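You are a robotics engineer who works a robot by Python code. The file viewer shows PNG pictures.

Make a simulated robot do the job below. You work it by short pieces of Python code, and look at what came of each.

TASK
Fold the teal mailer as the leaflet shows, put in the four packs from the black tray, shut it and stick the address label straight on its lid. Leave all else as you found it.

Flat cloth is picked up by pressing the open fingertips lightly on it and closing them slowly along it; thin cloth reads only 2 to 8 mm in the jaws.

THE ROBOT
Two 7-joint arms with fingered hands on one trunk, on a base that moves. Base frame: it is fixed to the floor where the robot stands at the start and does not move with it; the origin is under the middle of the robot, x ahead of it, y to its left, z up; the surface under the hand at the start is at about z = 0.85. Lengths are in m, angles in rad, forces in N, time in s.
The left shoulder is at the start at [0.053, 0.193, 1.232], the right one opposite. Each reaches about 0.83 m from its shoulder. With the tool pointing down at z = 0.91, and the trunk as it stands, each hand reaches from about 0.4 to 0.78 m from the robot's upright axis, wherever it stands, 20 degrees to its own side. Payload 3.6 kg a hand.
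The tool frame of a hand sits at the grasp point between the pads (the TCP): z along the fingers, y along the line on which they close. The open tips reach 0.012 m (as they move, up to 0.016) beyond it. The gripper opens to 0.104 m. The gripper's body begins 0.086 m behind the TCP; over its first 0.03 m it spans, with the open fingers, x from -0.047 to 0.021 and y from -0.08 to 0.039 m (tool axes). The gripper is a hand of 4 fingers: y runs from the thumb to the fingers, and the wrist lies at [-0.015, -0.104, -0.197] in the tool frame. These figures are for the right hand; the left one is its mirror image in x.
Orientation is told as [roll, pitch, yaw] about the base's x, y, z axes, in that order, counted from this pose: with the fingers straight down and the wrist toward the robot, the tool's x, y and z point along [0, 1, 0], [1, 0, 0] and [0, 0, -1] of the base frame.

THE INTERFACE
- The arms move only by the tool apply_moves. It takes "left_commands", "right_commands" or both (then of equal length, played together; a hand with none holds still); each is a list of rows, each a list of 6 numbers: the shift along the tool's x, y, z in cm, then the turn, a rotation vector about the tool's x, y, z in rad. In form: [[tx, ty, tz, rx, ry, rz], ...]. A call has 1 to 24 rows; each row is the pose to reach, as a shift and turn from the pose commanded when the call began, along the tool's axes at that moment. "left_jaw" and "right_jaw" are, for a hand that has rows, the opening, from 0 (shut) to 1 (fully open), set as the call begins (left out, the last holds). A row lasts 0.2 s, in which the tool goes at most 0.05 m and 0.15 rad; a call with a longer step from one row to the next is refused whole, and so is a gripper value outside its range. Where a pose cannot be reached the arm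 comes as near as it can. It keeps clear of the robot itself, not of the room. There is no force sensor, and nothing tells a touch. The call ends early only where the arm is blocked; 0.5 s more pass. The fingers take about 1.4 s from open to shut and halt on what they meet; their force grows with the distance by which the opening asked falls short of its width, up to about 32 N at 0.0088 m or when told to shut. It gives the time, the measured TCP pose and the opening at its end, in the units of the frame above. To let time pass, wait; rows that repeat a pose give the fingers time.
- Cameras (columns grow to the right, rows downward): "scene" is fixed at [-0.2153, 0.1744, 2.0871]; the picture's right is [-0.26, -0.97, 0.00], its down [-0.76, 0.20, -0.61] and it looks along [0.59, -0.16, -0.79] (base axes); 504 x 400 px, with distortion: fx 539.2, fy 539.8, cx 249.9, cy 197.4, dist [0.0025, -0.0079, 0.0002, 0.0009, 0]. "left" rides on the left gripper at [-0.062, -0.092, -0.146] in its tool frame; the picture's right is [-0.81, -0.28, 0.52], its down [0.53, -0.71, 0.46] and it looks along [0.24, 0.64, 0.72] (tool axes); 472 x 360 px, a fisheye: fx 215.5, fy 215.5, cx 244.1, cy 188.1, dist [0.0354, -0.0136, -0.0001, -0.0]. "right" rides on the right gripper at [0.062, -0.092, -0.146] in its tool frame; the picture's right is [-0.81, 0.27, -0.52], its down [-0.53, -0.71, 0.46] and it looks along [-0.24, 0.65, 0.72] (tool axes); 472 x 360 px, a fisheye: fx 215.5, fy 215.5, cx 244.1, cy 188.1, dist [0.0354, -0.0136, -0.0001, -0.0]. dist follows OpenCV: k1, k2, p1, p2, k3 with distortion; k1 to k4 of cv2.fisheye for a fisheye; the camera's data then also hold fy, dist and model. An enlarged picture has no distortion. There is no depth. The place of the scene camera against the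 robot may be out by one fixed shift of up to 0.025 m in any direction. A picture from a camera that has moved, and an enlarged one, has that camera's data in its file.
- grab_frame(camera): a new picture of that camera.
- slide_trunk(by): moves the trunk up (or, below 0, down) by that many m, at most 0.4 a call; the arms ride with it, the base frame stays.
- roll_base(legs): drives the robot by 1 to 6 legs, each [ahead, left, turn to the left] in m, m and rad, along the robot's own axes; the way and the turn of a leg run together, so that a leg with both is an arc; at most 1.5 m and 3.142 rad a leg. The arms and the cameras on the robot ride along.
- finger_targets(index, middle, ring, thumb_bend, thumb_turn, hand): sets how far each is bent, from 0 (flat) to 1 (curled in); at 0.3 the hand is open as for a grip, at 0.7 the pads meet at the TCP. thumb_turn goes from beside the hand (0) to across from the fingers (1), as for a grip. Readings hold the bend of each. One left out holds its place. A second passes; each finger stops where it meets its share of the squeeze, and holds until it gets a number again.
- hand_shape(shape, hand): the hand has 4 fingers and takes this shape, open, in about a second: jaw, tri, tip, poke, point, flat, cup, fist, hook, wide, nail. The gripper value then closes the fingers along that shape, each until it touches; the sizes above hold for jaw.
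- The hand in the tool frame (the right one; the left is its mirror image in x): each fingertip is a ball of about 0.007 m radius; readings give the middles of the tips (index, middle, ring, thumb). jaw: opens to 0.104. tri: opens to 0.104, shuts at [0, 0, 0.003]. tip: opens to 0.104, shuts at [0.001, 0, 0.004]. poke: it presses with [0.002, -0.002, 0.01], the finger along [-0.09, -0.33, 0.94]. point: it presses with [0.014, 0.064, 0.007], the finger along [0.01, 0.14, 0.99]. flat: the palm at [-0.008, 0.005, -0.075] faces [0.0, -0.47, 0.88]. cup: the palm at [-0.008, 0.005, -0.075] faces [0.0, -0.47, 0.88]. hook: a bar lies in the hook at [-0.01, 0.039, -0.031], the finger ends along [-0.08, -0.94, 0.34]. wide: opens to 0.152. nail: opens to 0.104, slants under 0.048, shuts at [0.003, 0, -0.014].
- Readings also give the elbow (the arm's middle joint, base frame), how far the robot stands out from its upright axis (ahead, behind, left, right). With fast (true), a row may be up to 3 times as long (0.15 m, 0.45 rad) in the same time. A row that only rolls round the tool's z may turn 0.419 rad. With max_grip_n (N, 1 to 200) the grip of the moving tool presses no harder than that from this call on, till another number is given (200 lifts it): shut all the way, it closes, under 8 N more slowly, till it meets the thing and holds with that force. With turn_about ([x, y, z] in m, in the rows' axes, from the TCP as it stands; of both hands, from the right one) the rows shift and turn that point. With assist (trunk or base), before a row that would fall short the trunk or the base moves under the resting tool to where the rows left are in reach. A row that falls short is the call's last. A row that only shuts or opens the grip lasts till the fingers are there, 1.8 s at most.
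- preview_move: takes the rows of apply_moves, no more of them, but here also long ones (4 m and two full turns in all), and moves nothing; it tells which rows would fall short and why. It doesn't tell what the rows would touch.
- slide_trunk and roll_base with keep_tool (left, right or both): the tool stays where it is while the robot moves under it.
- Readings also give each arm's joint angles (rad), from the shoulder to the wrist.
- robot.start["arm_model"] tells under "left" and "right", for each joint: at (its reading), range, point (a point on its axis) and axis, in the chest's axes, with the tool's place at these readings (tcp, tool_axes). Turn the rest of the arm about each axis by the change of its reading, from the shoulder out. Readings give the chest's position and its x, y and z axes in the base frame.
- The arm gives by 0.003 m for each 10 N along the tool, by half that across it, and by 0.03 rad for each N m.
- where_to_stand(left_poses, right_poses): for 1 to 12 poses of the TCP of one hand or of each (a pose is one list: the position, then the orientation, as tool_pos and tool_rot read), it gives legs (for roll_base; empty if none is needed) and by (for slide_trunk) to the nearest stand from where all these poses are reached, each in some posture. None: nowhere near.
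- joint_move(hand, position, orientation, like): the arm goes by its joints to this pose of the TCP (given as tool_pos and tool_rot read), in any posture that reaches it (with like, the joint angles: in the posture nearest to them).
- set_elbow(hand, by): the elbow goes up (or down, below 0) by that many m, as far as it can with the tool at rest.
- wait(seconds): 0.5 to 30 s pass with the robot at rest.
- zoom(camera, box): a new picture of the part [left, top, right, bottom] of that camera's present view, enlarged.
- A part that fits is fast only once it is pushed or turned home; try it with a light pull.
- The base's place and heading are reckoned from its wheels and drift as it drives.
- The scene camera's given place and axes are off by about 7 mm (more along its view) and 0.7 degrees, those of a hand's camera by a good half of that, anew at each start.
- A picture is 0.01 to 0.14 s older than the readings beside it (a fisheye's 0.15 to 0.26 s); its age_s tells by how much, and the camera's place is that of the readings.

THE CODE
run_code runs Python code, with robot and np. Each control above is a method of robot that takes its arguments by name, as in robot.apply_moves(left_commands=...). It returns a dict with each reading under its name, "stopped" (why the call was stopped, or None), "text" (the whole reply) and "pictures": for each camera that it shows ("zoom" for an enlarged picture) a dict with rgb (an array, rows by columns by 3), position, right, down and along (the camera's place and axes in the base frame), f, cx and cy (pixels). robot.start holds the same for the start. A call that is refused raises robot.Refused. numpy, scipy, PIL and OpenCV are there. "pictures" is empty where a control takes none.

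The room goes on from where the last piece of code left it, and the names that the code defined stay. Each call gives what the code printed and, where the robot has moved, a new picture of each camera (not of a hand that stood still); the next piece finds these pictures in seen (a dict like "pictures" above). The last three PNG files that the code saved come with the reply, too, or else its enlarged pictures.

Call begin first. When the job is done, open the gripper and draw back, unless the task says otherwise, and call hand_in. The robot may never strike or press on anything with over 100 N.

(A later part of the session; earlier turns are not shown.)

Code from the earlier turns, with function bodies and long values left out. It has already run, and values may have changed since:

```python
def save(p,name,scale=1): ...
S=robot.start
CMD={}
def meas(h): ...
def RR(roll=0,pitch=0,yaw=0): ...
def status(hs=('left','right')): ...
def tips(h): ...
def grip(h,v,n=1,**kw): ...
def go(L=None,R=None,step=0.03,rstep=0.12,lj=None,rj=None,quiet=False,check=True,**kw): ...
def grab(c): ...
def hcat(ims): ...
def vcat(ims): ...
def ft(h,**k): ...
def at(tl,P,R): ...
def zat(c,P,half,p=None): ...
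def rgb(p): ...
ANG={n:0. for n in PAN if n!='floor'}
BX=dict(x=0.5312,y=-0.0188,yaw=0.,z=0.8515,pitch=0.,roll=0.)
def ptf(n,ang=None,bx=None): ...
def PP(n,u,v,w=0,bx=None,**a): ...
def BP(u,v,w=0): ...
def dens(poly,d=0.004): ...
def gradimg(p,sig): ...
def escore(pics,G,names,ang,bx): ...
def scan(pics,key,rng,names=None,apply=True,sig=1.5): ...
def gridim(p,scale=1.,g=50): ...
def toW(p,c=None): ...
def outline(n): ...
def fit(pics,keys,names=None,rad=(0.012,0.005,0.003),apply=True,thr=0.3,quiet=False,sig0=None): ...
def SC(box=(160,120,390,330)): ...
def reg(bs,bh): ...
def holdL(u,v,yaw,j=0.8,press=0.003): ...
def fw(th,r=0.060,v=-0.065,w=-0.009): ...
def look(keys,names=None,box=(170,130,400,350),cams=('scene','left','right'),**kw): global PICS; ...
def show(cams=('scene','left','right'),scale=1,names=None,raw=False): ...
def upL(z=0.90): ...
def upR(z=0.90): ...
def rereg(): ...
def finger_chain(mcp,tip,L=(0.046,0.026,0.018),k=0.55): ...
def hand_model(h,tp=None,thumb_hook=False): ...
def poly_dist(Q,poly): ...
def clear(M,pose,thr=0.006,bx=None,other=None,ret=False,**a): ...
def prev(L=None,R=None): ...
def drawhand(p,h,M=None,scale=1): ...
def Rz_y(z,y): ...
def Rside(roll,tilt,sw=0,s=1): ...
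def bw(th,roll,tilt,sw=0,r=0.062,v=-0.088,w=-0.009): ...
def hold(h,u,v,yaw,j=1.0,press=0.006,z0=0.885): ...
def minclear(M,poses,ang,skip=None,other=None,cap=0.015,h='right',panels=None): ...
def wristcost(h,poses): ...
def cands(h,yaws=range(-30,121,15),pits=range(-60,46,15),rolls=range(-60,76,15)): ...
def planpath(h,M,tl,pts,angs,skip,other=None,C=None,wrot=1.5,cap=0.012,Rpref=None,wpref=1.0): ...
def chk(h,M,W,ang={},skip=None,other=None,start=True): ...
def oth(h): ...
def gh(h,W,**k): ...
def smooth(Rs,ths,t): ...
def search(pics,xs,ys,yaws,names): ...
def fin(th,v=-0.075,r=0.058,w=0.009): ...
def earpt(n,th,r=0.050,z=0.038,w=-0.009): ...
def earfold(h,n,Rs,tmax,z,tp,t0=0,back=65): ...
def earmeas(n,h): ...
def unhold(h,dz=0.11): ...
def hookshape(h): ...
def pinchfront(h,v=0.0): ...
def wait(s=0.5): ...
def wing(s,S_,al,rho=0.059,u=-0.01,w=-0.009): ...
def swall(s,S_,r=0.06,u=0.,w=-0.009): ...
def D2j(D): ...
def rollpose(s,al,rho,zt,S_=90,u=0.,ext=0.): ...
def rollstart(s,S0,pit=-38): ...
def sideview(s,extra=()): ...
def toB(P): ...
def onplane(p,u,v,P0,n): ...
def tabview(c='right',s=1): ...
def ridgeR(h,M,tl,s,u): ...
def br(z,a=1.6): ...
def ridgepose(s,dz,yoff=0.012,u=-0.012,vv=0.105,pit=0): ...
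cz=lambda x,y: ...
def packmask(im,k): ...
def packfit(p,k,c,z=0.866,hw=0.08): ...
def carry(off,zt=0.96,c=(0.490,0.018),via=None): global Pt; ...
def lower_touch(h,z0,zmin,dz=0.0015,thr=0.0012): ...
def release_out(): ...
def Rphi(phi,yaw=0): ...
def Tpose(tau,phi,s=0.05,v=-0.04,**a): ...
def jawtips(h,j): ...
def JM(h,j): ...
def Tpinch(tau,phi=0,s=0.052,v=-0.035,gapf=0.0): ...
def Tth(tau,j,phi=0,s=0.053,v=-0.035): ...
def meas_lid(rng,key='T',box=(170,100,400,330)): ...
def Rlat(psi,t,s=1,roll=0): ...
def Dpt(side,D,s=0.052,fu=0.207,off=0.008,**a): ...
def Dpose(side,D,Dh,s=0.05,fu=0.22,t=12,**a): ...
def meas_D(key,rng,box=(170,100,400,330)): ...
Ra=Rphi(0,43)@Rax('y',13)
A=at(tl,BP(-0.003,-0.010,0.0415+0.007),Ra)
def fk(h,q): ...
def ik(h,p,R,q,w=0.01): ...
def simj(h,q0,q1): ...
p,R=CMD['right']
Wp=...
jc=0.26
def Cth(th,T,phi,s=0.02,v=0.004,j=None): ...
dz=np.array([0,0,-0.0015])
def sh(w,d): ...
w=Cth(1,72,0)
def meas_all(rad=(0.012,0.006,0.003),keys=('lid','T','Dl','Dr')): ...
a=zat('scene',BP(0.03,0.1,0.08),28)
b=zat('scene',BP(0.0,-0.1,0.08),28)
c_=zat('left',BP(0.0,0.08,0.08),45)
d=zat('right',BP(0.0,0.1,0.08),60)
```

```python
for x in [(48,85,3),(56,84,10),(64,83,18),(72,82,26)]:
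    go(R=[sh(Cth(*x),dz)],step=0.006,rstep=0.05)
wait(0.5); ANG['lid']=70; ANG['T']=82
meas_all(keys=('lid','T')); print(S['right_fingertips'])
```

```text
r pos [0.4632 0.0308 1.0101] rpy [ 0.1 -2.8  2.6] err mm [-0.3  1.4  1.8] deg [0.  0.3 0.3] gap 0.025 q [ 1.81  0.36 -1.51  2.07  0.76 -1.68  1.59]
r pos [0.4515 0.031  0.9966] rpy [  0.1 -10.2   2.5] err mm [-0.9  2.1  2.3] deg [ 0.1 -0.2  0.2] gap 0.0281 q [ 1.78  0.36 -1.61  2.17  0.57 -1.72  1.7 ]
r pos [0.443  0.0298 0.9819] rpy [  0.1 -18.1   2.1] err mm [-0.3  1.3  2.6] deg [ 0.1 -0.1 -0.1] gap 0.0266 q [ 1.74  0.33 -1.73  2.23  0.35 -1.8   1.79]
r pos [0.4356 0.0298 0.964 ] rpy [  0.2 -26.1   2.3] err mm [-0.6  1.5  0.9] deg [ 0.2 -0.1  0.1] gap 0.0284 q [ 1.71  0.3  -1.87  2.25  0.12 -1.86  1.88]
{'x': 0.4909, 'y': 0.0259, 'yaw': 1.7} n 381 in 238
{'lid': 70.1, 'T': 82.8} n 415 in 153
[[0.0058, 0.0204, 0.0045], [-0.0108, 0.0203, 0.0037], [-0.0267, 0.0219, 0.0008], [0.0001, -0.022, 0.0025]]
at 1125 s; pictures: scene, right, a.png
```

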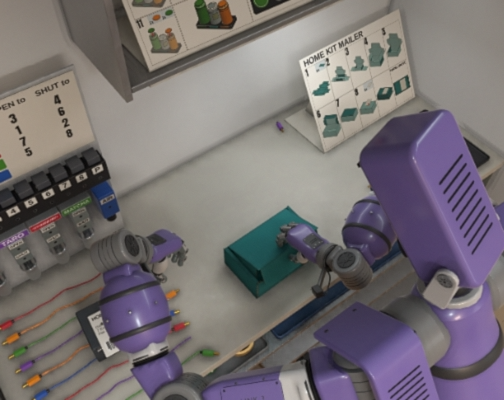

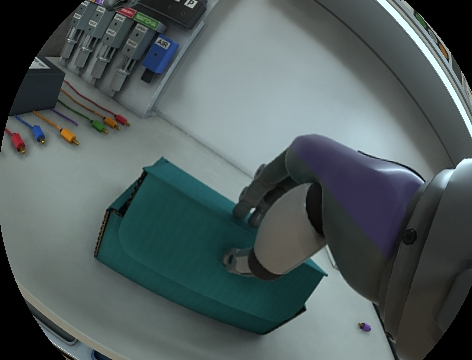

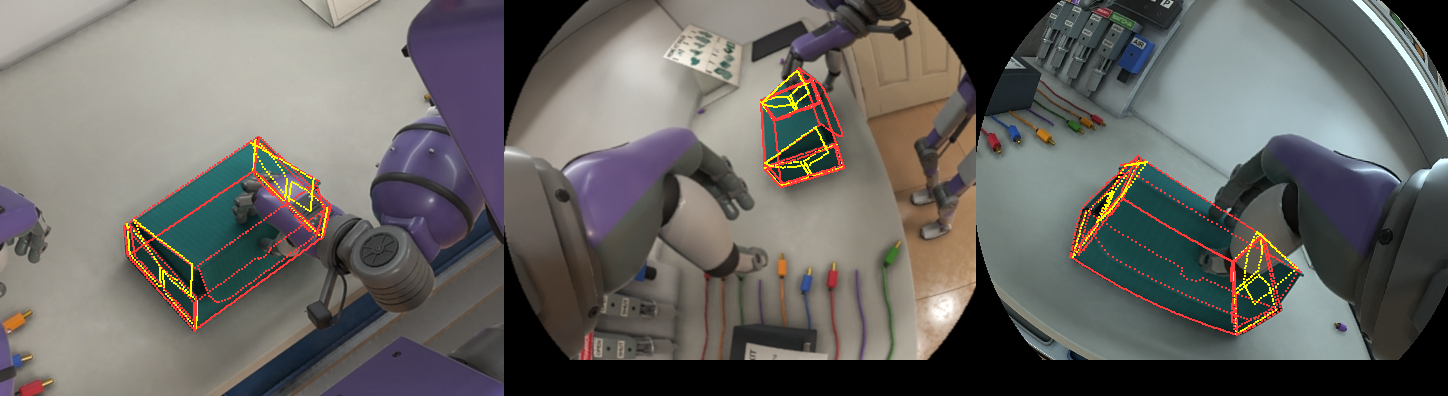

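```python
go(R=[sh(Cth(*x),[0,0,0.001]) for x in [(64,82,18),(56,82,10),(46,82,3)]],step=0.006,rstep=0.05,quiet=True)
go(R=[(CMD['right'][0]+[0,0,0.04],None)],step=0.012); wait(1.0)
ANG['lid']=52; ANG['T']=82
meas_all(keys=('lid','T')); fit(list(PICS.values()),['B','lid','T'],['B','lid','T'],rad=(0.004,0.003))
b=zat('scene',BP(0.0,-0.05,0.08),45); c_=zat('left',BP(0.0,0.05,0.08),55); save(hcat([rgb(b),rgb(c_)]),'b.png')
```

```text
r pos [0.4677 0.0298 1.0563] rpy [-0.1 -3.1  1.9] err mm [-0.4  0.6  0.5] deg [-0.1 -0.1  0.2] gap 0.0267 q [ 1.9   0.35 -1.44  2.06  0.86 -1.73  1.56]
{'x': 0.4948, 'y': 0.0262, 'yaw': 1.7} n 423 in 286
{'lid': 45.7, 'T': 67.9} n 449 in 185
{'B': 90.8, 'lid': 42.6, 'T': 70.8} n 516 in 306
at 1129 s; pictures: scene, right, a.png, b.png
```

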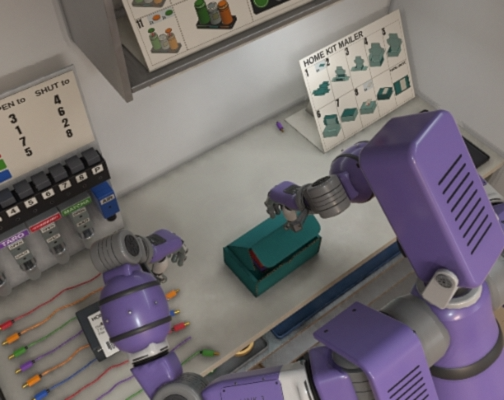

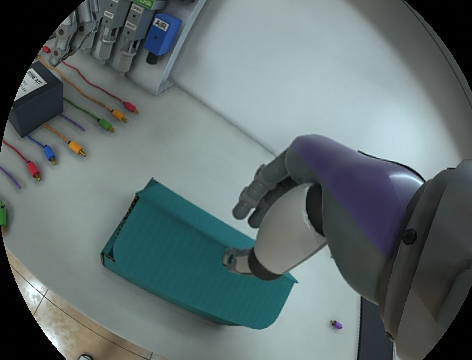

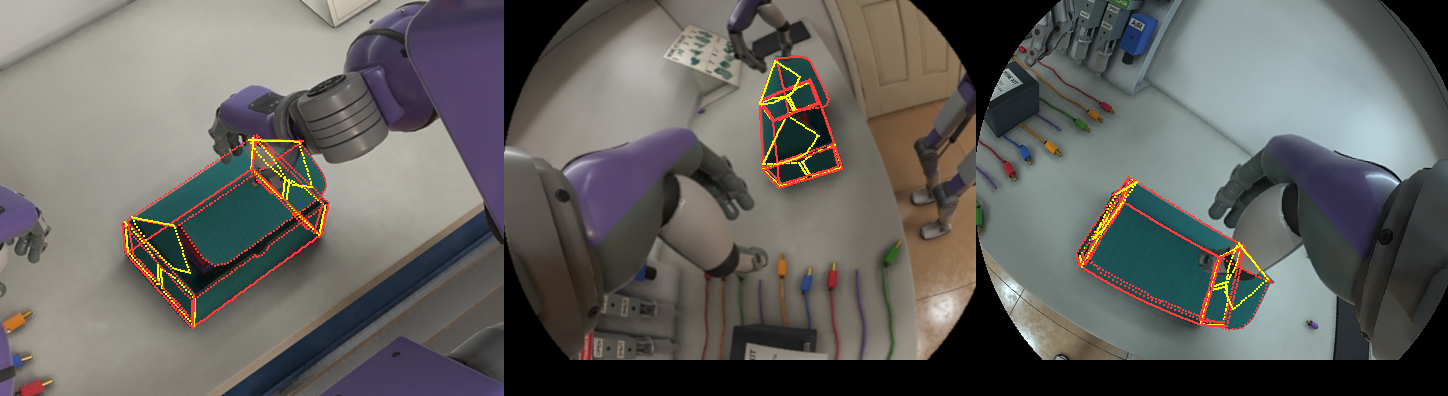

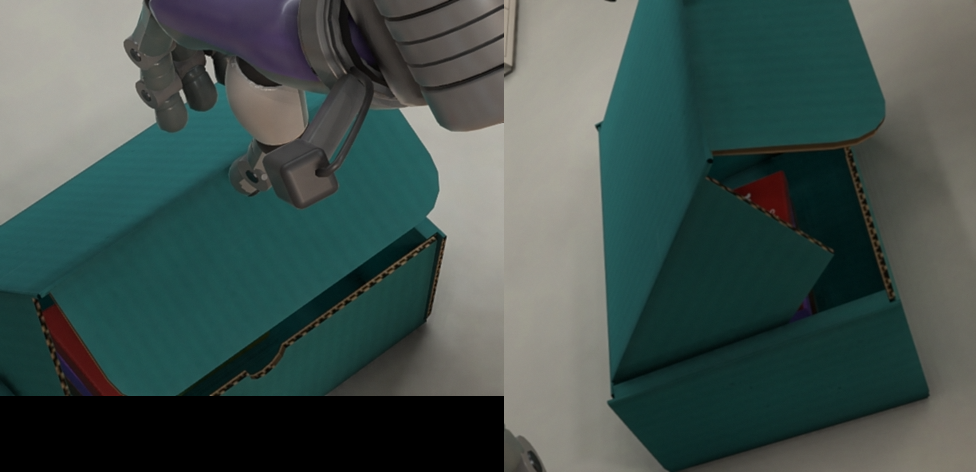

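```python
from scipy.optimize import brentq
ANG['B']=90; ANG['lid']=43.5; ANG['T']=70.5
jl=0.85; ML_=JM('left',jl)
for dy in (-2,0,2,4):
    Rb_=Rphi(0,-90+dy); Bk=(BP(0.0675+0.014,0.02,0.062),Rb_); print(dy,clear(ML_,Bk,0.012))
jr=0.385
def Kp(th,T,g,s=0.036,v=0.0):
    tp=jawtips('right',jr); Rl,tl_=ptf('lid',{**ANG,'lid':th}); O=PP('lid',0.25,0,0,lid=th)
    def f(phi):
        w=Cth(th,T,phi,s,v,jr); return (w[0]+w[1]@tp[1]-O)@(-Rl[:,2])-0.008-g
    phi=brentq(f,-20,70); return Cth(th,T,phi,s,v,jr),phi
KP=[(43.5,71,0.004),(45,85,0.003),(47,97,0.002),(51,109,0.001),(57,111,0),(63,110,0),(68,108,0)]
Bk=(BP(0.0675+0.014,0.02,0.062),Rphi(0,-90))
for x in KP:
    w,phi=Kp(*x); print(x,round(phi,1),w[0],clear(JM('right',jr),w,0.008,other=(ML_,Bk),T=x[1],lid=x[0]), toB(PP('T',0.3365,0,0,T=x[1],lid=x[0])).round(4))
WL=[(np.array([0.58,0.2,1.03]),Rphi(0,-90)),(Bk[0]+[0.012,0,0.05],Bk[1]),(Bk[0]+[0.012,0,0.0],Bk[1]),Bk]
print(chk('left',ML_,WL,other=oth('left'))); prev(WL,None); prev(None,[Kp(*x)[0] for x in KP])
```

```text
-2 B/idxM:-2 B/idxT:-2 B/thP:7 B/thT:6 lid/idxM:-2 lid/idxT:-1 lid/thP:7 lid/thT:6
0 B/idxM:0 B/idxT:0 B/thP:6 B/thT:4 lid/idxM:0 lid/idxT:0 lid/thP:6 lid/thT:4
2 B/idxM:2 B/idxT:2 B/thP:4 B/thT:2 lid/idxM:2 lid/idxT:2 lid/thP:4 lid/thT:2 Dl/thP:11 Dl/thT:12
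4 B/idxM:4 B/idxT:4 B/thP:3 B/thT:0 lid/idxM:4 lid/idxT:4 lid/thP:3 lid/thT:0 Dl/thP:10 Dl/thT:11
(43.5, 71, 0.004) 6.7 [0.4639 0.0252 1.017 ] lid/idxT:4 lid/midT:4 lid/ringT:7 T/thT:0 [-0.0829  0.      0.1391]
(45, 85, 0.003) 13.3 [0.4638 0.0252 1.0083] lid/idxT:3 lid/midT:3 lid/ringT:6 T/thT:-1 [-0.0757 -0.      0.1215]
(47, 97, 0.002) 16.6 [0.4651 0.0253 0.999 ] lid/idxT:2 lid/midT:2 lid/ringT:5 T/thT:-1 [-0.067  -0.      0.1072]
(51, 109, 0.001) 18.7 [0.4665 0.0253 0.9864] lid/idxT:1 lid/midT:1 lid/ringT:4 T/thT:-1 [-0.0565  0.      0.0916]
(57, 111, 0) 22.6 [0.4621 0.0252 0.9746] lid/idxT:0 lid/midT:0 lid/ringT:3 T/thT:0 [-0.0556  0.      0.0781]
(63, 110, 0) 28.8 [0.4568 0.025  0.9641] lid/idxT:0 lid/midT:0 lid/ringT:3 T/thT:-1 [-0.0567 -0.      0.0653]
(68, 108, 0) 34.0 [0.4524 0.0249 0.9552] lid/idxT:0 lid/midT:0 lid/ringT:3 T/thT:0 [-0.0579  0.      0.0547]
[30, 30, 12, 0]
reach ok
reach ok
at 1129 s; pictures: scene
```

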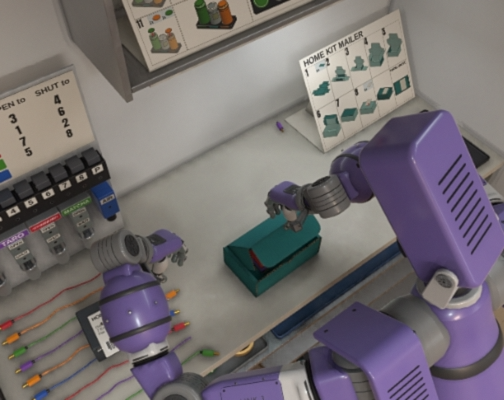

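```python
Bk=(BP(0.0675+0.0125,0.02,0.058),Rphi(0,-88))
WL=[(np.array([0.58,0.2,1.03]),Bk[1]),(Bk[0]+[0.012,0,0.05],Bk[1]),(Bk[0]+[0.012,0,0.0],Bk[1])]
go(L=WL,lj=jl,max_grip_n=200); go(L=[Bk],step=0.004); print([toB(x).round(4) for x in tips('left')])
w,phi=Kp(*KP[0]); go(R=[sh(w,[-0.006,0,0.014])],rj=jr,step=0.015); wait(0.5); print(S['right_fingertips'],jawtips('right',jr))
go(R=[sh(Kp(*x)[0],dz) for x in KP[:4]],step=0.004,rstep=0.05); wait(0.5); print(S['right_fingertips'])
ANG['lid']=50; ANG['T']=105
meas_all(keys=('lid','T'))
b=zat('scene',BP(-0.02,0.05,0.08),40); d=zat('right',BP(-0.04,0.06,0.09),80); c_=zat('left',BP(-0.03,0.05,0.09),70); save(hcat([rgb(b),rgb(d),rgb(c_)]),'b.png')
```

```text
l pos [0.5865 0.05   0.9097] rpy [  0.2  -0.1 -86.2] err mm [0.3 1.4 0.2] deg [-0.  -0.2  0.1] gap 0.0877 q [ 1.39  0.33 -0.82  1.07  1.39 -1.38 -1.04]
l pos [0.5741 0.0478 0.9103] rpy [  0.3  -0.1 -86.2] err mm [-0.1 -0.7  0.8] deg [-0.  -0.3  0.1] gap 0.0877 q [ 1.36  0.36 -0.82  1.16  1.38 -1.38 -0.99]
[array([ 0.0756, -0.0319,  0.0545]), array([ 0.0928, -0.0324,  0.0552]), array([ 0.1101, -0.0315,  0.0593]), array([0.078 , 0.0721, 0.0563])]
r pos [0.4584 0.0253 1.0316] rpy [ 0.1 -6.7  1.9] err mm [0.5 0.  0.6] deg [0.1 0.  0.2] gap 0.0387 q [ 1.84  0.37 -1.51  2.15  0.73 -1.74  1.64]
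[[0.0049, 0.0268, 0.0039], [-0.0113, 0.0269, 0.0045], [-0.0268, 0.0267, 0.0012], [-0.0001, -0.0278, 0.0024]] [[ 0.006   0.027   0.0036]
 [-0.011   0.027   0.004 ]
 [-0.0274  0.028   0.    ]
 [ 0.     -0.028   0.0026]]
r pos [0.4661 0.0252 0.9862] rpy [  0.1 -18.9   1.6] err mm [-0.4 -0.1  1.3] deg [ 0.1 -0.1 -0.1] gap 0.0401 q [ 1.77  0.35 -1.71  2.18  0.35 -1.74  1.76]
[[0.0049, 0.0268, 0.0039], [-0.0113, 0.0269, 0.0045], [-0.0268, 0.0267, 0.0012], [-0.0001, -0.0269, 0.0031]]
{'x': 0.4994, 'y': 0.027, 'yaw': 1.2} n 334 in 218
{'lid': 54.1, 'T': 102.0} n 408 in 197
at 1139 s; pictures: scene, right, left, a.png, b.png
```

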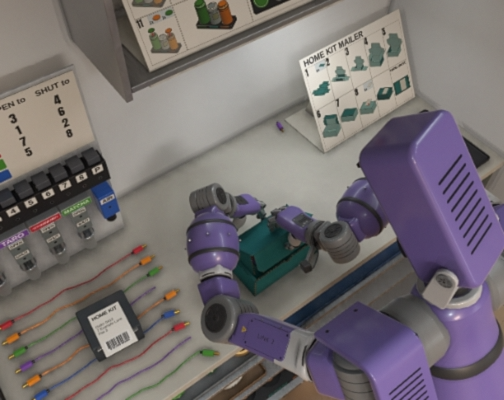

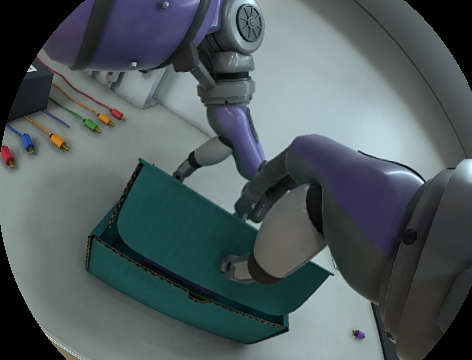

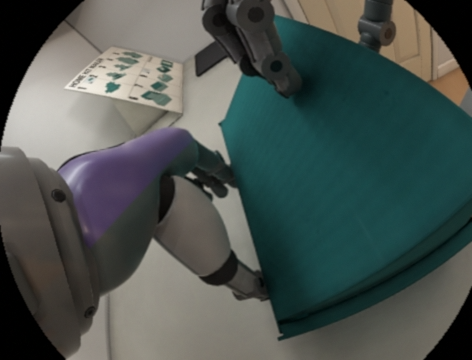

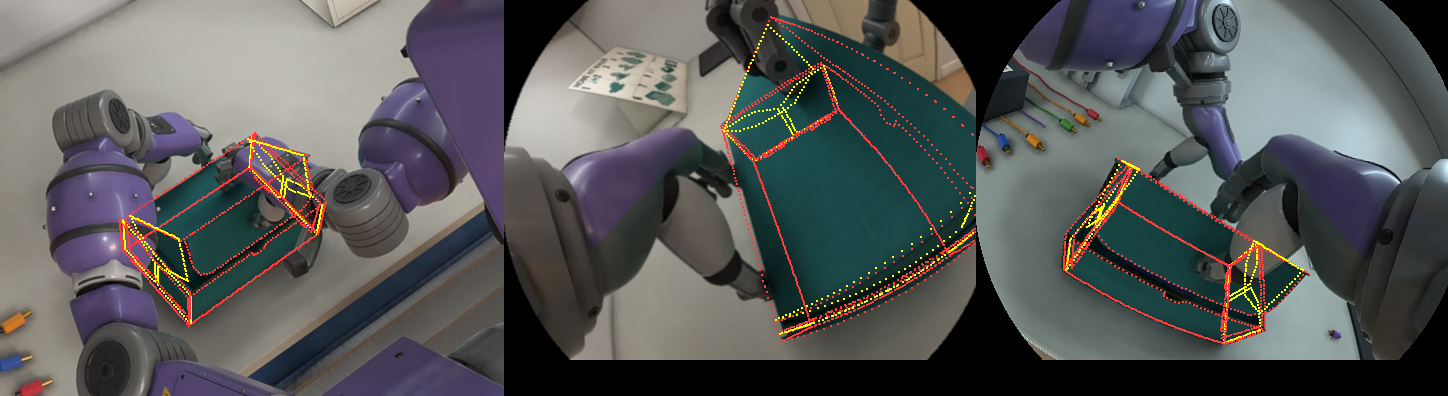

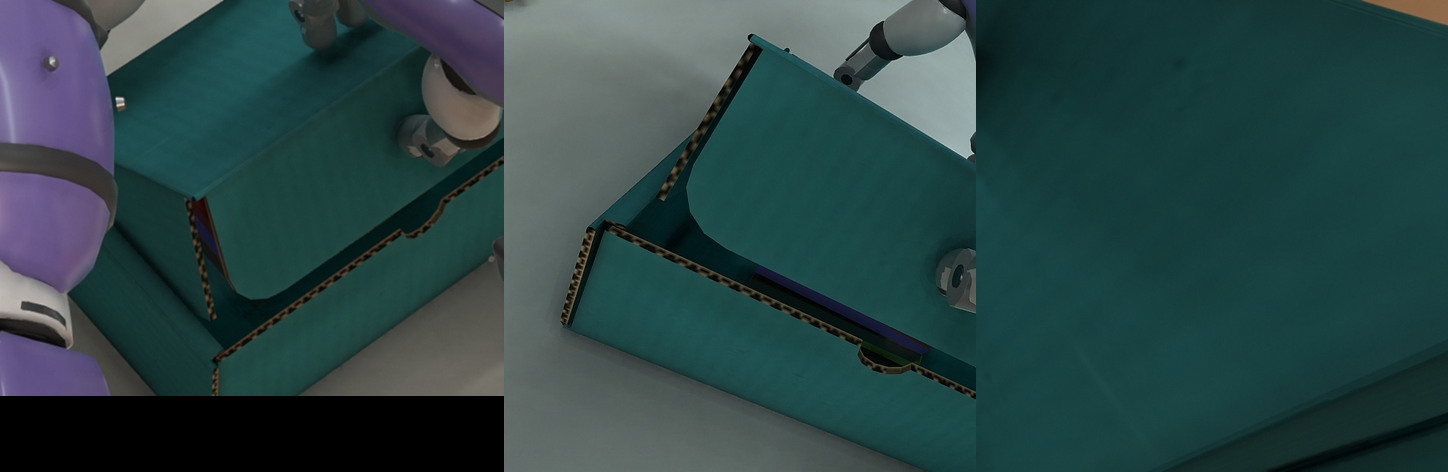

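```python
P_=list(PICS.values()); a_,b_=fit(P_,['x','y','yaw','pitch','z','F','B','lid','T'],['F','B','Sr','Sl','lid','T'],rad=(0.004,0.003),apply=False)
print([toB(x).round(4) for x in tips('left')]); status()
go(R=[sh(Kp(54,110,0.001)[0],dz)],step=0.003,rstep=0.05); wait(0.5)
ANG['T']=108
meas_all(rad=(0.006,0.003),keys=('lid','T')); print(toB(PP('T',0.3365,0,0)))
b=zat('scene',BP(-0.02,0.05,0.08),40); d=zat('right',BP(-0.04,0.06,0.09),80); save(hcat([rgb(b),rgb(d)]),'b.png')
```

```text
{'x': 0.4983, 'y': 0.0276, 'yaw': 1.3, 'pitch': -0.3, 'z': 0.8532, 'F': 90.8, 'B': 91.7, 'lid': 52.0, 'T': 104.9} n 792 in 582
[array([ 0.072 , -0.033 ,  0.0546]), array([ 0.0891, -0.0325,  0.0553]), array([ 0.1063, -0.0314,  0.0594]), array([0.0731, 0.0718, 0.0566])]
l pos [0.5746 0.0476 0.9105] rpy [  0.2   0.  -86. ] err mm [ 0.4 -0.9  1. ] deg [ 0.  -0.2  0.3] gap 0.0877 q [ 1.36  0.36 -0.82  1.16  1.38 -1.38 -0.98]
r pos [0.4662 0.0247 0.9859] rpy [  0.2 -18.9   1.6] err mm [-0.3 -0.6  1. ] deg [ 0.2 -0.1 -0. ] gap 0.039 q [ 1.77  0.35 -1.71  2.18  0.35 -1.74  1.76]
r pos [0.4668 0.0272 0.9809] rpy [  0.1 -21.5   1.2] err mm [-1.7  0.8  1.5] deg [0.1 0.1 0. ] gap 0.0407 q [ 1.75  0.34 -1.75  2.18  0.28 -1.76  1.79]
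{'x': 0.4994, 'y': 0.0263, 'yaw': 1.1} n 347 in 213
{'lid': 55.9, 'T': 107.8} n 397 in 220
[-0.0591 -0.      0.0815]
at 1141 s; pictures: scene, right, a.png, b.png
```

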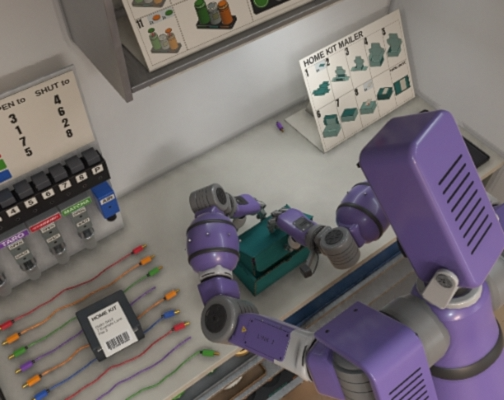

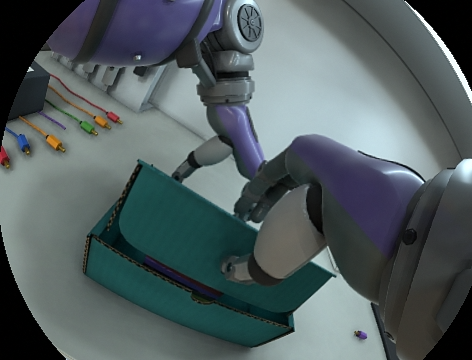

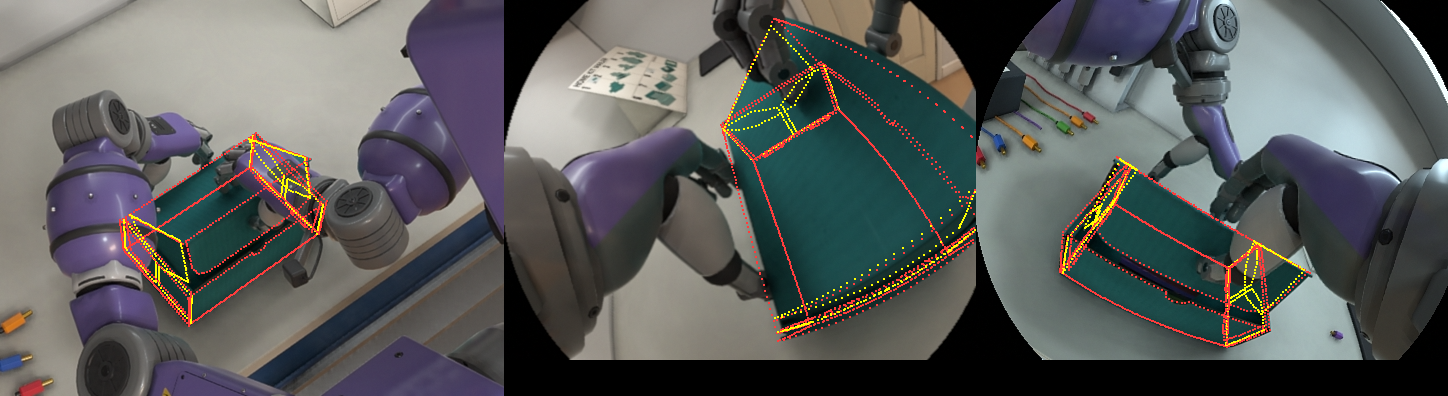

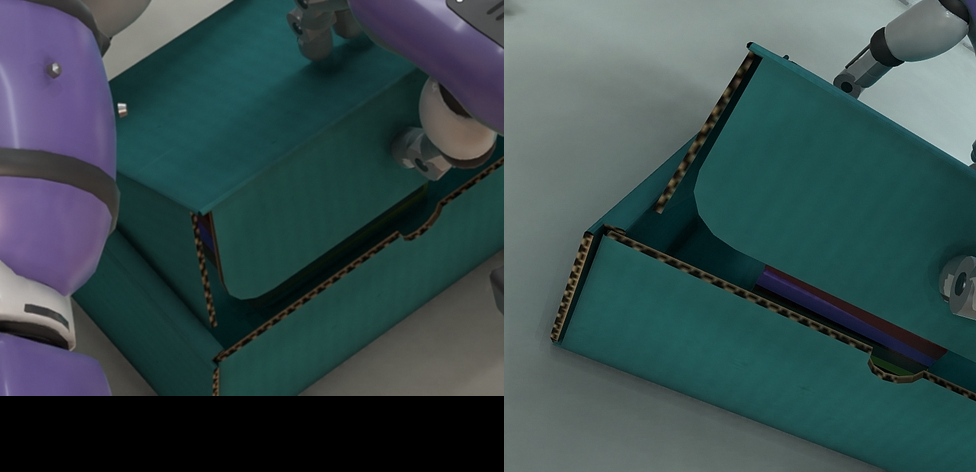

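```python
go(R=[sh(Kp(*x)[0],dz*0.7) for x in [(58,111,0),(62,111,0),(67,110,0)]],step=0.003,rstep=0.04); wait(0.5); print(S['right_fingertips'])
ANG['T']=108; ANG['lid']=67
meas_all(rad=(0.006,0.003),keys=('lid',)); print(toB(PP('T',0.3365,0,0)))
b=zat('scene',BP(-0.02,0.05,0.08),40); d=zat('right',BP(-0.04,0.03,0.08),100); save(hcat([rgb(b),rgb(d)]),'b.png')
```

```text
r pos [0.4578 0.0256 0.9564] rpy [ -0.1 -32.6   1.2] err mm [-0.9  0.1  0.8] deg [-0.1  0.2  0. ] gap 0.0397 q [ 1.69  0.29 -1.94  2.18 -0.04 -1.85  1.9 ]
[[0.0049, 0.0268, 0.0039], [-0.0113, 0.0269, 0.0045], [-0.0268, 0.0267, 0.0012], [-0.0005, -0.0283, 0.0027]]
{'x': 0.4995, 'y': 0.0265, 'yaw': 0.8} n 366 in 212
{'lid': 66.8} n 366 in 169
[-0.0582 -0.      0.0573]
at 1144 s; pictures: scene, right, a.png, b.png
```

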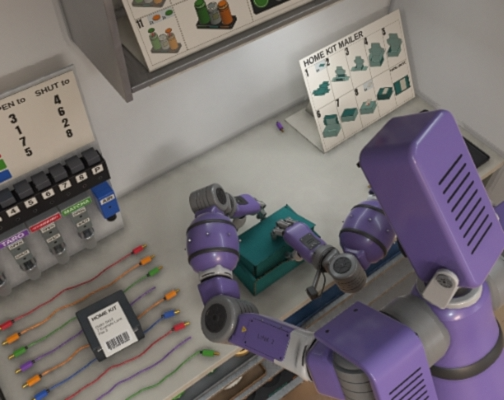

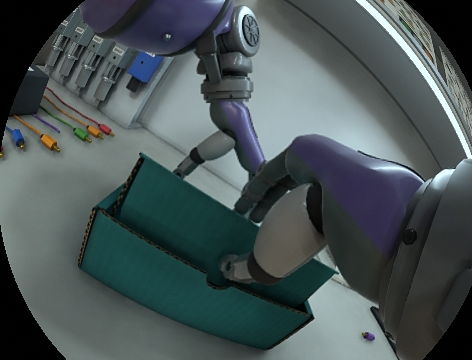

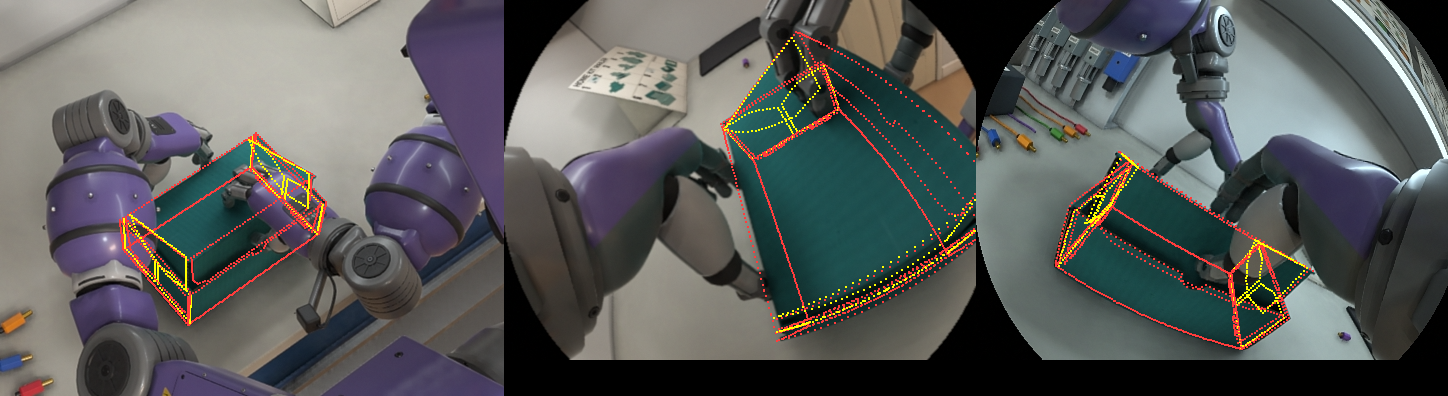

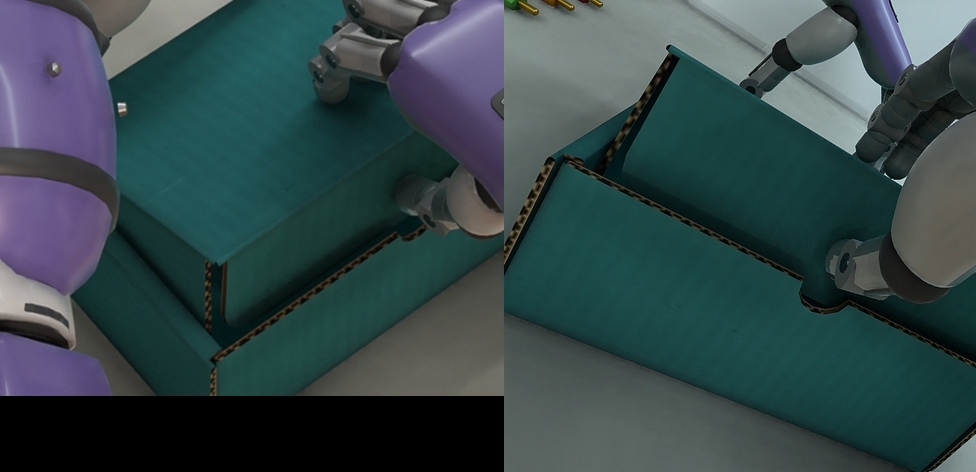

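```python
tm=np.array(S['right_fingertips'][1]); p,R=CMD['right']; Pf=p+R@tm
Rl,tl_=ptf('lid'); q=(Pf-tl_)@Rl; print('finger on lid',q)
go(R=[at(tm,Pf+[0,0,-0.001],Rphi(24)),at(tm,Pf+[0,0,-0.002],Rphi(14))],step=0.004,rstep=0.04)
ft('right',thumb_bend=0.3); print(S['right_fingertips'])
def Lp(th,phi,fu=q[0],v=q[1],off=0.008): return at(tm,PP('lid',fu,v,-off,lid=th),Rphi(phi))
print([clear(hand_model('right'),Lp(t,12),0.008,other=oth('right'),lid=t,T=100) for t in (72,80,90)])
go(R=[Lp(72,13),Lp(80,12)],step=0.004); wait(0.5); print(S['right_fingertips'])
ANG['T']=97; ANG['lid']=79
meas_all(rad=(0.006,0.003),keys=('lid',))
b=zat('scene',BP(-0.02,0.0,0.08),55); d=zat('right',BP(-0.04,0.03,0.08),110); save(hcat([rgb(b),rgb(d)]),'b.png')
```

```text
finger on lid [ 0.2327 -0.0116 -0.0063]
r pos [0.4562 0.0261 0.9643] rpy [ -0.1 -14.1   0.9] err mm [-0.5  0.5  2. ] deg [-0.1 -0.1  0.2] gap 0.0403 q [ 1.74  0.34 -1.72  2.15  0.4  -1.72  1.77]
[[0.0049, 0.0268, 0.0039], [-0.0115, 0.0289, 0.0043], [-0.0268, 0.0267, 0.0012], [-0.0055, -0.0571, 0.0027]]
['lid/idxT:0 lid/midT:1 lid/ringT:3', 'lid/idxT:1 lid/midT:1 lid/ringT:3', 'lid/idxT:1 lid/midT:1 lid/ringT:3']
r pos [0.4505 0.0253 0.9488] rpy [  0.1 -12.4   0.8] err mm [ 1.1 -0.2  2. ] deg [ 0.1 -0.4  0.1] gap 0.0697 q [ 1.7   0.35 -1.73  2.15  0.4  -1.7   1.78]
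[[0.0049, 0.0268, 0.0039], [-0.0116, 0.0286, 0.0039], [-0.0268, 0.0267, 0.0012], [-0.0055, -0.0571, 0.0027]]
{'x': 0.4974, 'y': 0.0266, 'yaw': 0.4} n 331 in 228
{'lid': 72.5} n 324 in 126
at 1149 s; pictures: scene, right, a.png, b.png
```

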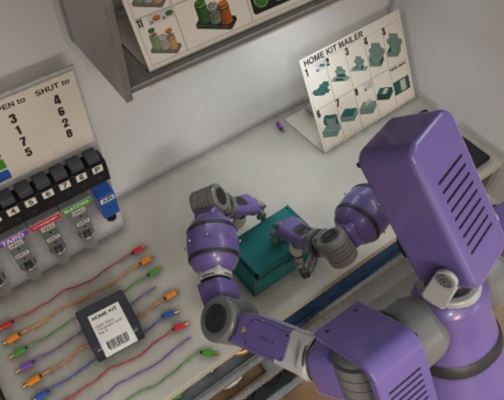

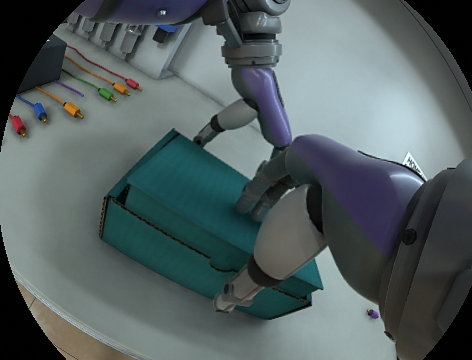

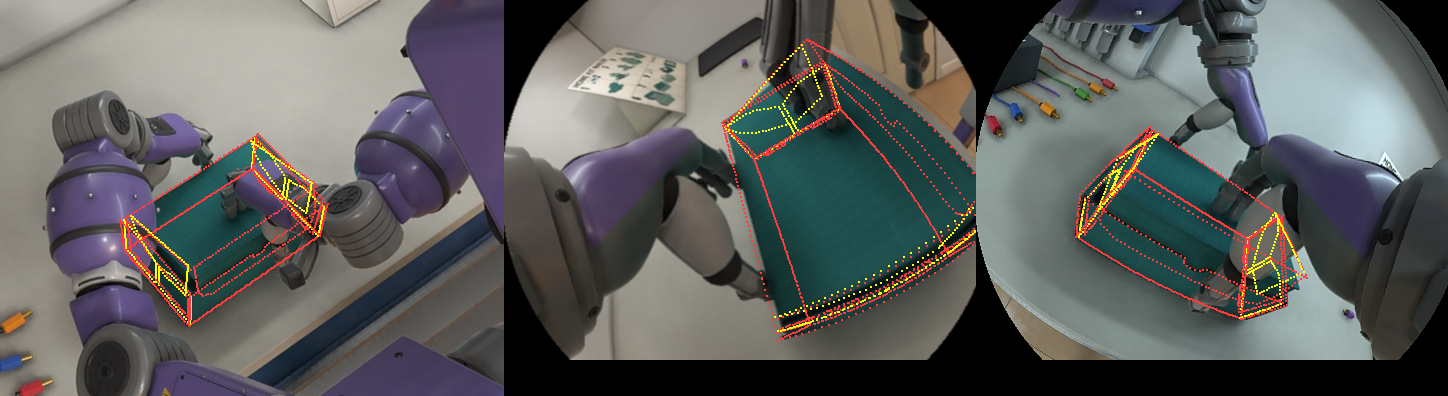

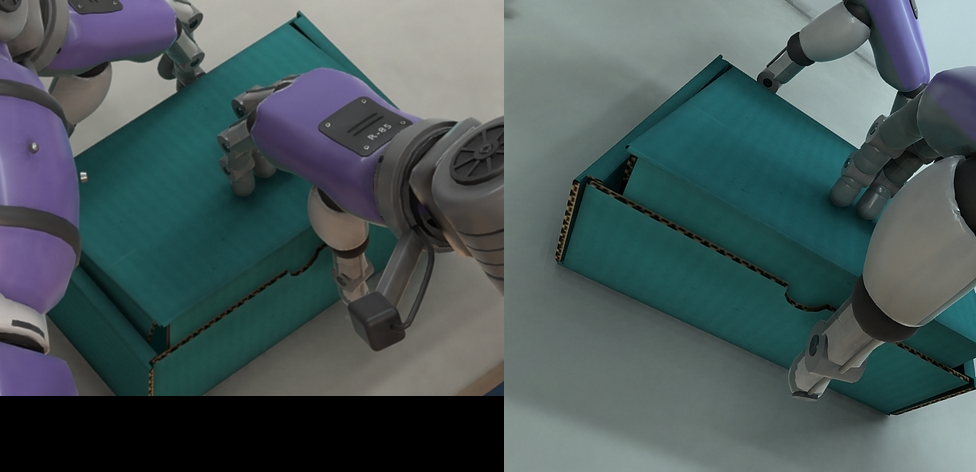

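```python
BX['x']=0.498
for t in (84,87,90,92):
    go(R=[Lp(t,10)],step=0.003); print(t,toB(tips('right')[1]).round(4))
wait(0.5)
b=zat('scene',BP(-0.02,0.0,0.06),60); d=zat('right',BP(-0.04,0.03,0.06),110); save(hcat([rgb(b),rgb(d)]),'b.png')
```

```text
r pos [0.4475 0.0264 0.9445] rpy [ -0.3 -10.2   0.4] err mm [1.1 0.4 3.1] deg [-0.3 -0.2 -0.1] gap 0.0697 q [ 1.7   0.34 -1.71  2.13  0.44 -1.7   1.77]
84 [-0.0217 -0.0115  0.0943]
r pos [0.4467 0.0278 0.9389] rpy [ -0.3 -10.2   0.4] err mm [1.  1.9 2.3] deg [-0.3 -0.2 -0.1] gap 0.0697 q [ 1.69  0.34 -1.72  2.13  0.42 -1.7   1.77]
87 [-0.0225 -0.0101  0.0887]
r pos [0.4452 0.0265 0.9344] rpy [ -0.2 -10.2   0.4] err mm [0.1 0.5 2.6] deg [-0.2 -0.2 -0.1] gap 0.0697 q [ 1.68  0.34 -1.73  2.12  0.41 -1.7   1.78]
90 [-0.024  -0.0114  0.0842]
r pos [0.4463 0.0268 0.931 ] rpy [ -0.2 -10.2   0.4] err mm [1.4 0.9 2.5] deg [-0.2 -0.2 -0.1] gap 0.0697 q [ 1.67  0.34 -1.73  2.12  0.4  -1.69  1.78]
92 [-0.0231 -0.0106  0.0802]
at 1153 s; pictures: scene, right, b.png
```

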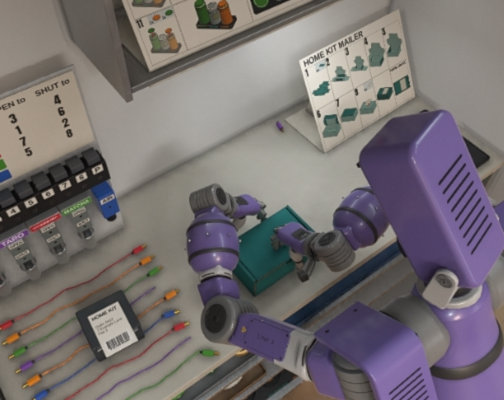

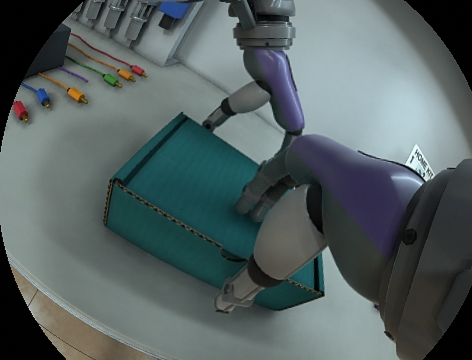

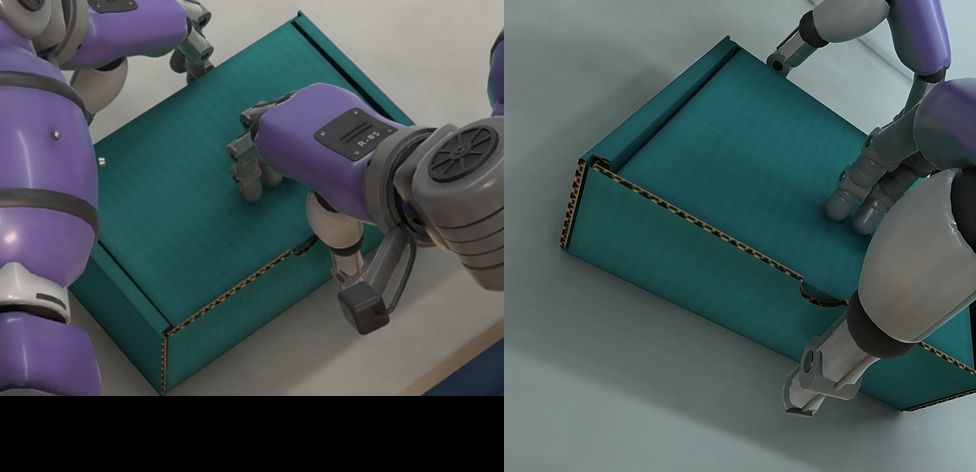

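```python
p,R=CMD['left']
go(L=[(p+[0.015,0,0],R),(p+[0.015,0.0,0.06],R),(np.array([0.56,0.22,1.03]),R),(np.array([0.47,0.26,1.02]),Rphi(0,-70))],step=0.02)
for t in (93.5,95,96.5):
    go(R=[Lp(t,10)],step=0.003); print(t,toB(tips('right')[1]).round(4))
    if meas('right')[0][2]-CMD['right'][0][2]>0.005: break
wait(0.5)
b=zat('scene',BP(-0.02,0.0,0.06),60); d=zat('right',BP(-0.04,0.03,0.06),110); l=zat('left',BP(0,0.03,0.06),70); save(hcat([rgb(b),rgb(d),rgb(l)]),'b.png')
```

```text
l pos [0.4698 0.2601 1.0211] rpy [ -0.   -0.2 -69.8] err mm [-0.2  0.1  1.1] deg [-0.2 -0.1 -0.2] gap 0.0863 q [ 1.11  1.07 -0.47  1.78  1.69 -1.45 -0.71]
r pos [0.4465 0.0268 0.9306] rpy [ -0.1 -10.5   0.4] err mm [1.7 0.9 4.5] deg [-0.1 -0.5  0. ] gap 0.0695 q [ 1.67  0.34 -1.73  2.12  0.39 -1.69  1.78]
93.5 [-0.023  -0.0104  0.0804]
r pos [0.445  0.0252 0.9299] rpy [ -0.1 -10.7   0.3] err mm [ 0.3 -0.7  6.3] deg [-0.1 -0.7 -0.2] gap 0.0696 q [ 1.66  0.34 -1.74  2.12  0.38 -1.7   1.78]
95 [-0.0245 -0.0121  0.0799]
at 1159 s; pictures: scene, left, b.png
```

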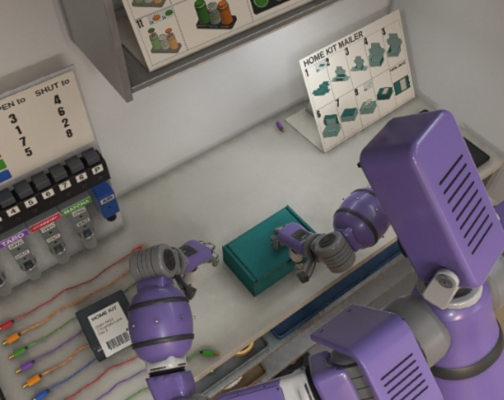

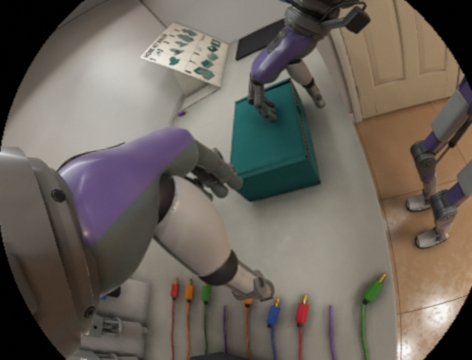

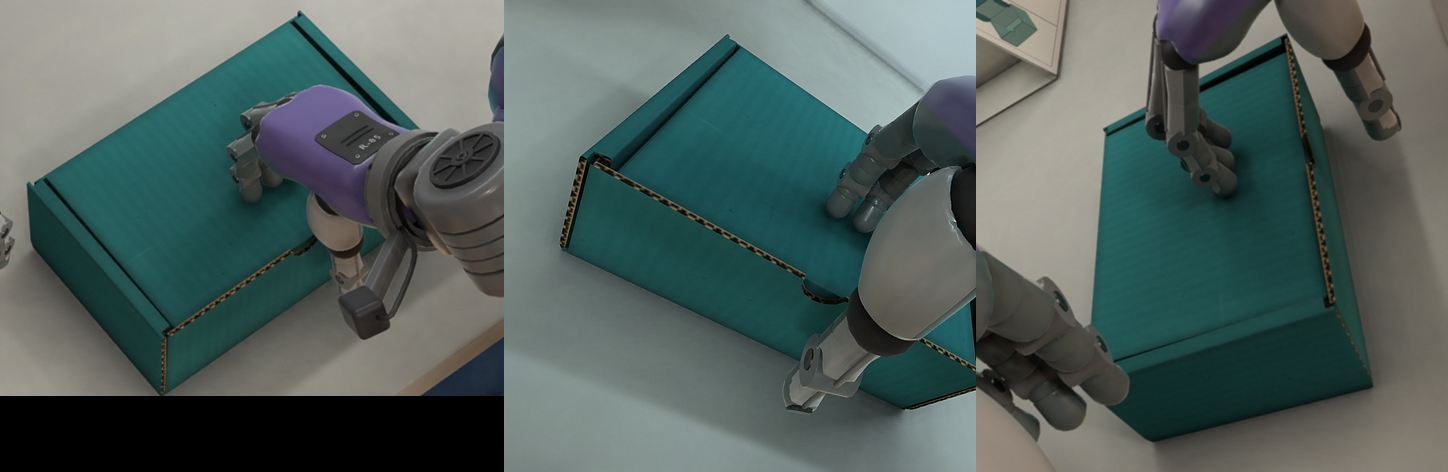

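```python
go(R=[Lp(93.5,10)],step=0.003,quiet=True); wait(30); wait(30)
go(R=[(CMD['right'][0]+[0,0,0.012],None)],step=0.003,quiet=True); go(R=[(CMD['right'][0]+[0,-0.02,0.06],None)],step=0.015); wait(2)
b=zat('scene',BP(-0.02,0.0,0.06),60); d=zat('right',BP(-0.04,0.03,0.06),90); l=zat('left',BP(0,0.03,0.06),70); save(hcat([rgb(b),rgb(d),rgb(l)]),'b.png')
```

```text
r pos [0.4447 0.007  0.9994] rpy [ -0.1 -10.1   0.3] err mm [-0.   1.1  1.3] deg [-0.1 -0.1 -0.2] gap 0.0716 q [ 1.78  0.41 -1.61  2.24  0.57 -1.76  1.73]
at 1224 s; pictures: scene, right, b.png
```

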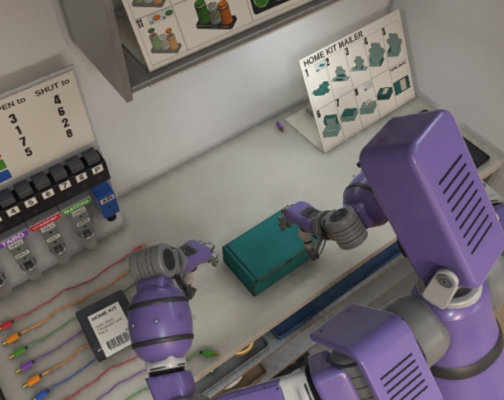

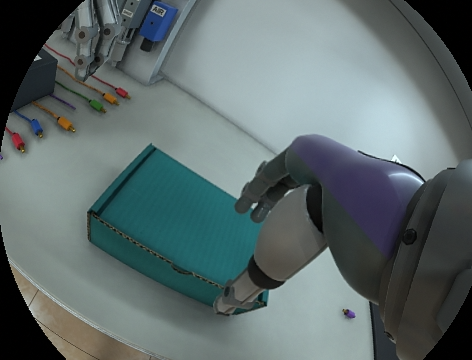

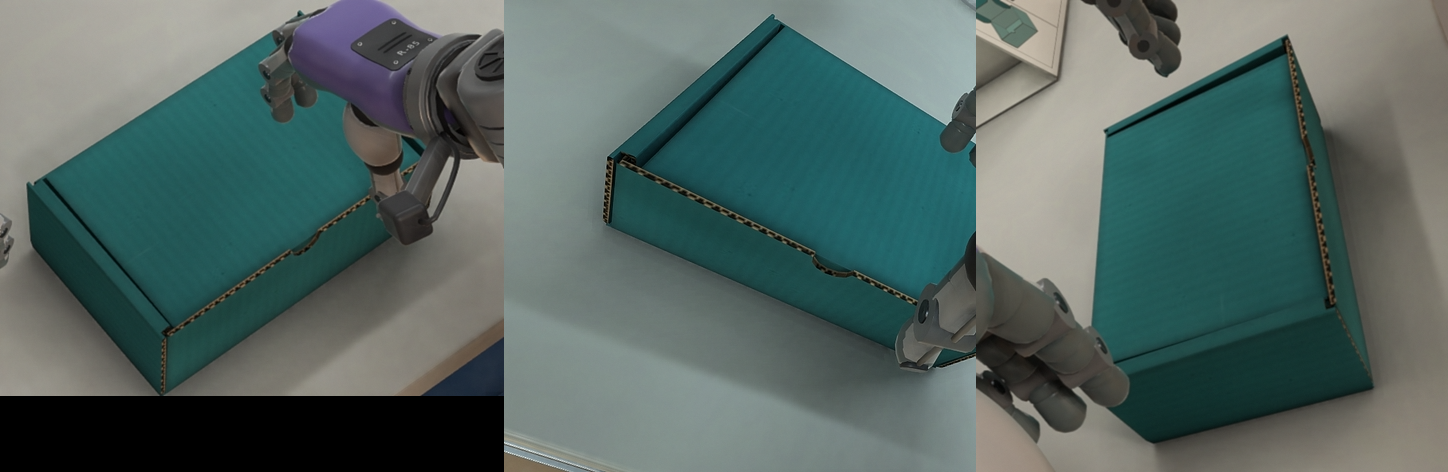

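```python
go(L=[(np.array([0.45,0.30,1.03]),RR(0,0,-35)),(np.array([0.46,0.33,1.03]),RR(0,0,0))],R=[(np.array([0.47,-0.12,1.02]),Rphi(10,0)),(np.array([0.52,-0.36,1.0]),RR(0,-10,-40))],lj=0.5); wait(0.6)
Pd=np.array([0.55,0.45,0.92])
zs=zat('scene',Pd,45); zl=zat('left',Pd,70); l=grab('left')
save(hcat([rgb(zs),rgb(zl),rgb(l)]),'a.png')
zr=zat('right',np.array([0.73,-0.63,0.92]),70); save(hcat([rgb(zr),rgb(grab('right'))]),'b.png')
```

```text
l pos [0.4602 0.3302 1.0298] rpy [-0.  -0.5  0.1] err mm [ 0.2  0.2 -0.2] deg [ 0.  -0.5  0.1] gap 0.0517 q [ 0.81  1.44 -0.35  2.18  1.09 -1.19  0.72]
r pos [ 0.5208 -0.3598  1.0014] rpy [ -0.1 -10.  -40.1] err mm [0.8 0.2 1.4] deg [-0.   0.1 -0.1] gap 0.0716 q [ 1.81  1.21 -1.56  2.06  0.64 -1.48  1.62]
at 1228 s; pictures: scene, right, left, a.png, b.png
```

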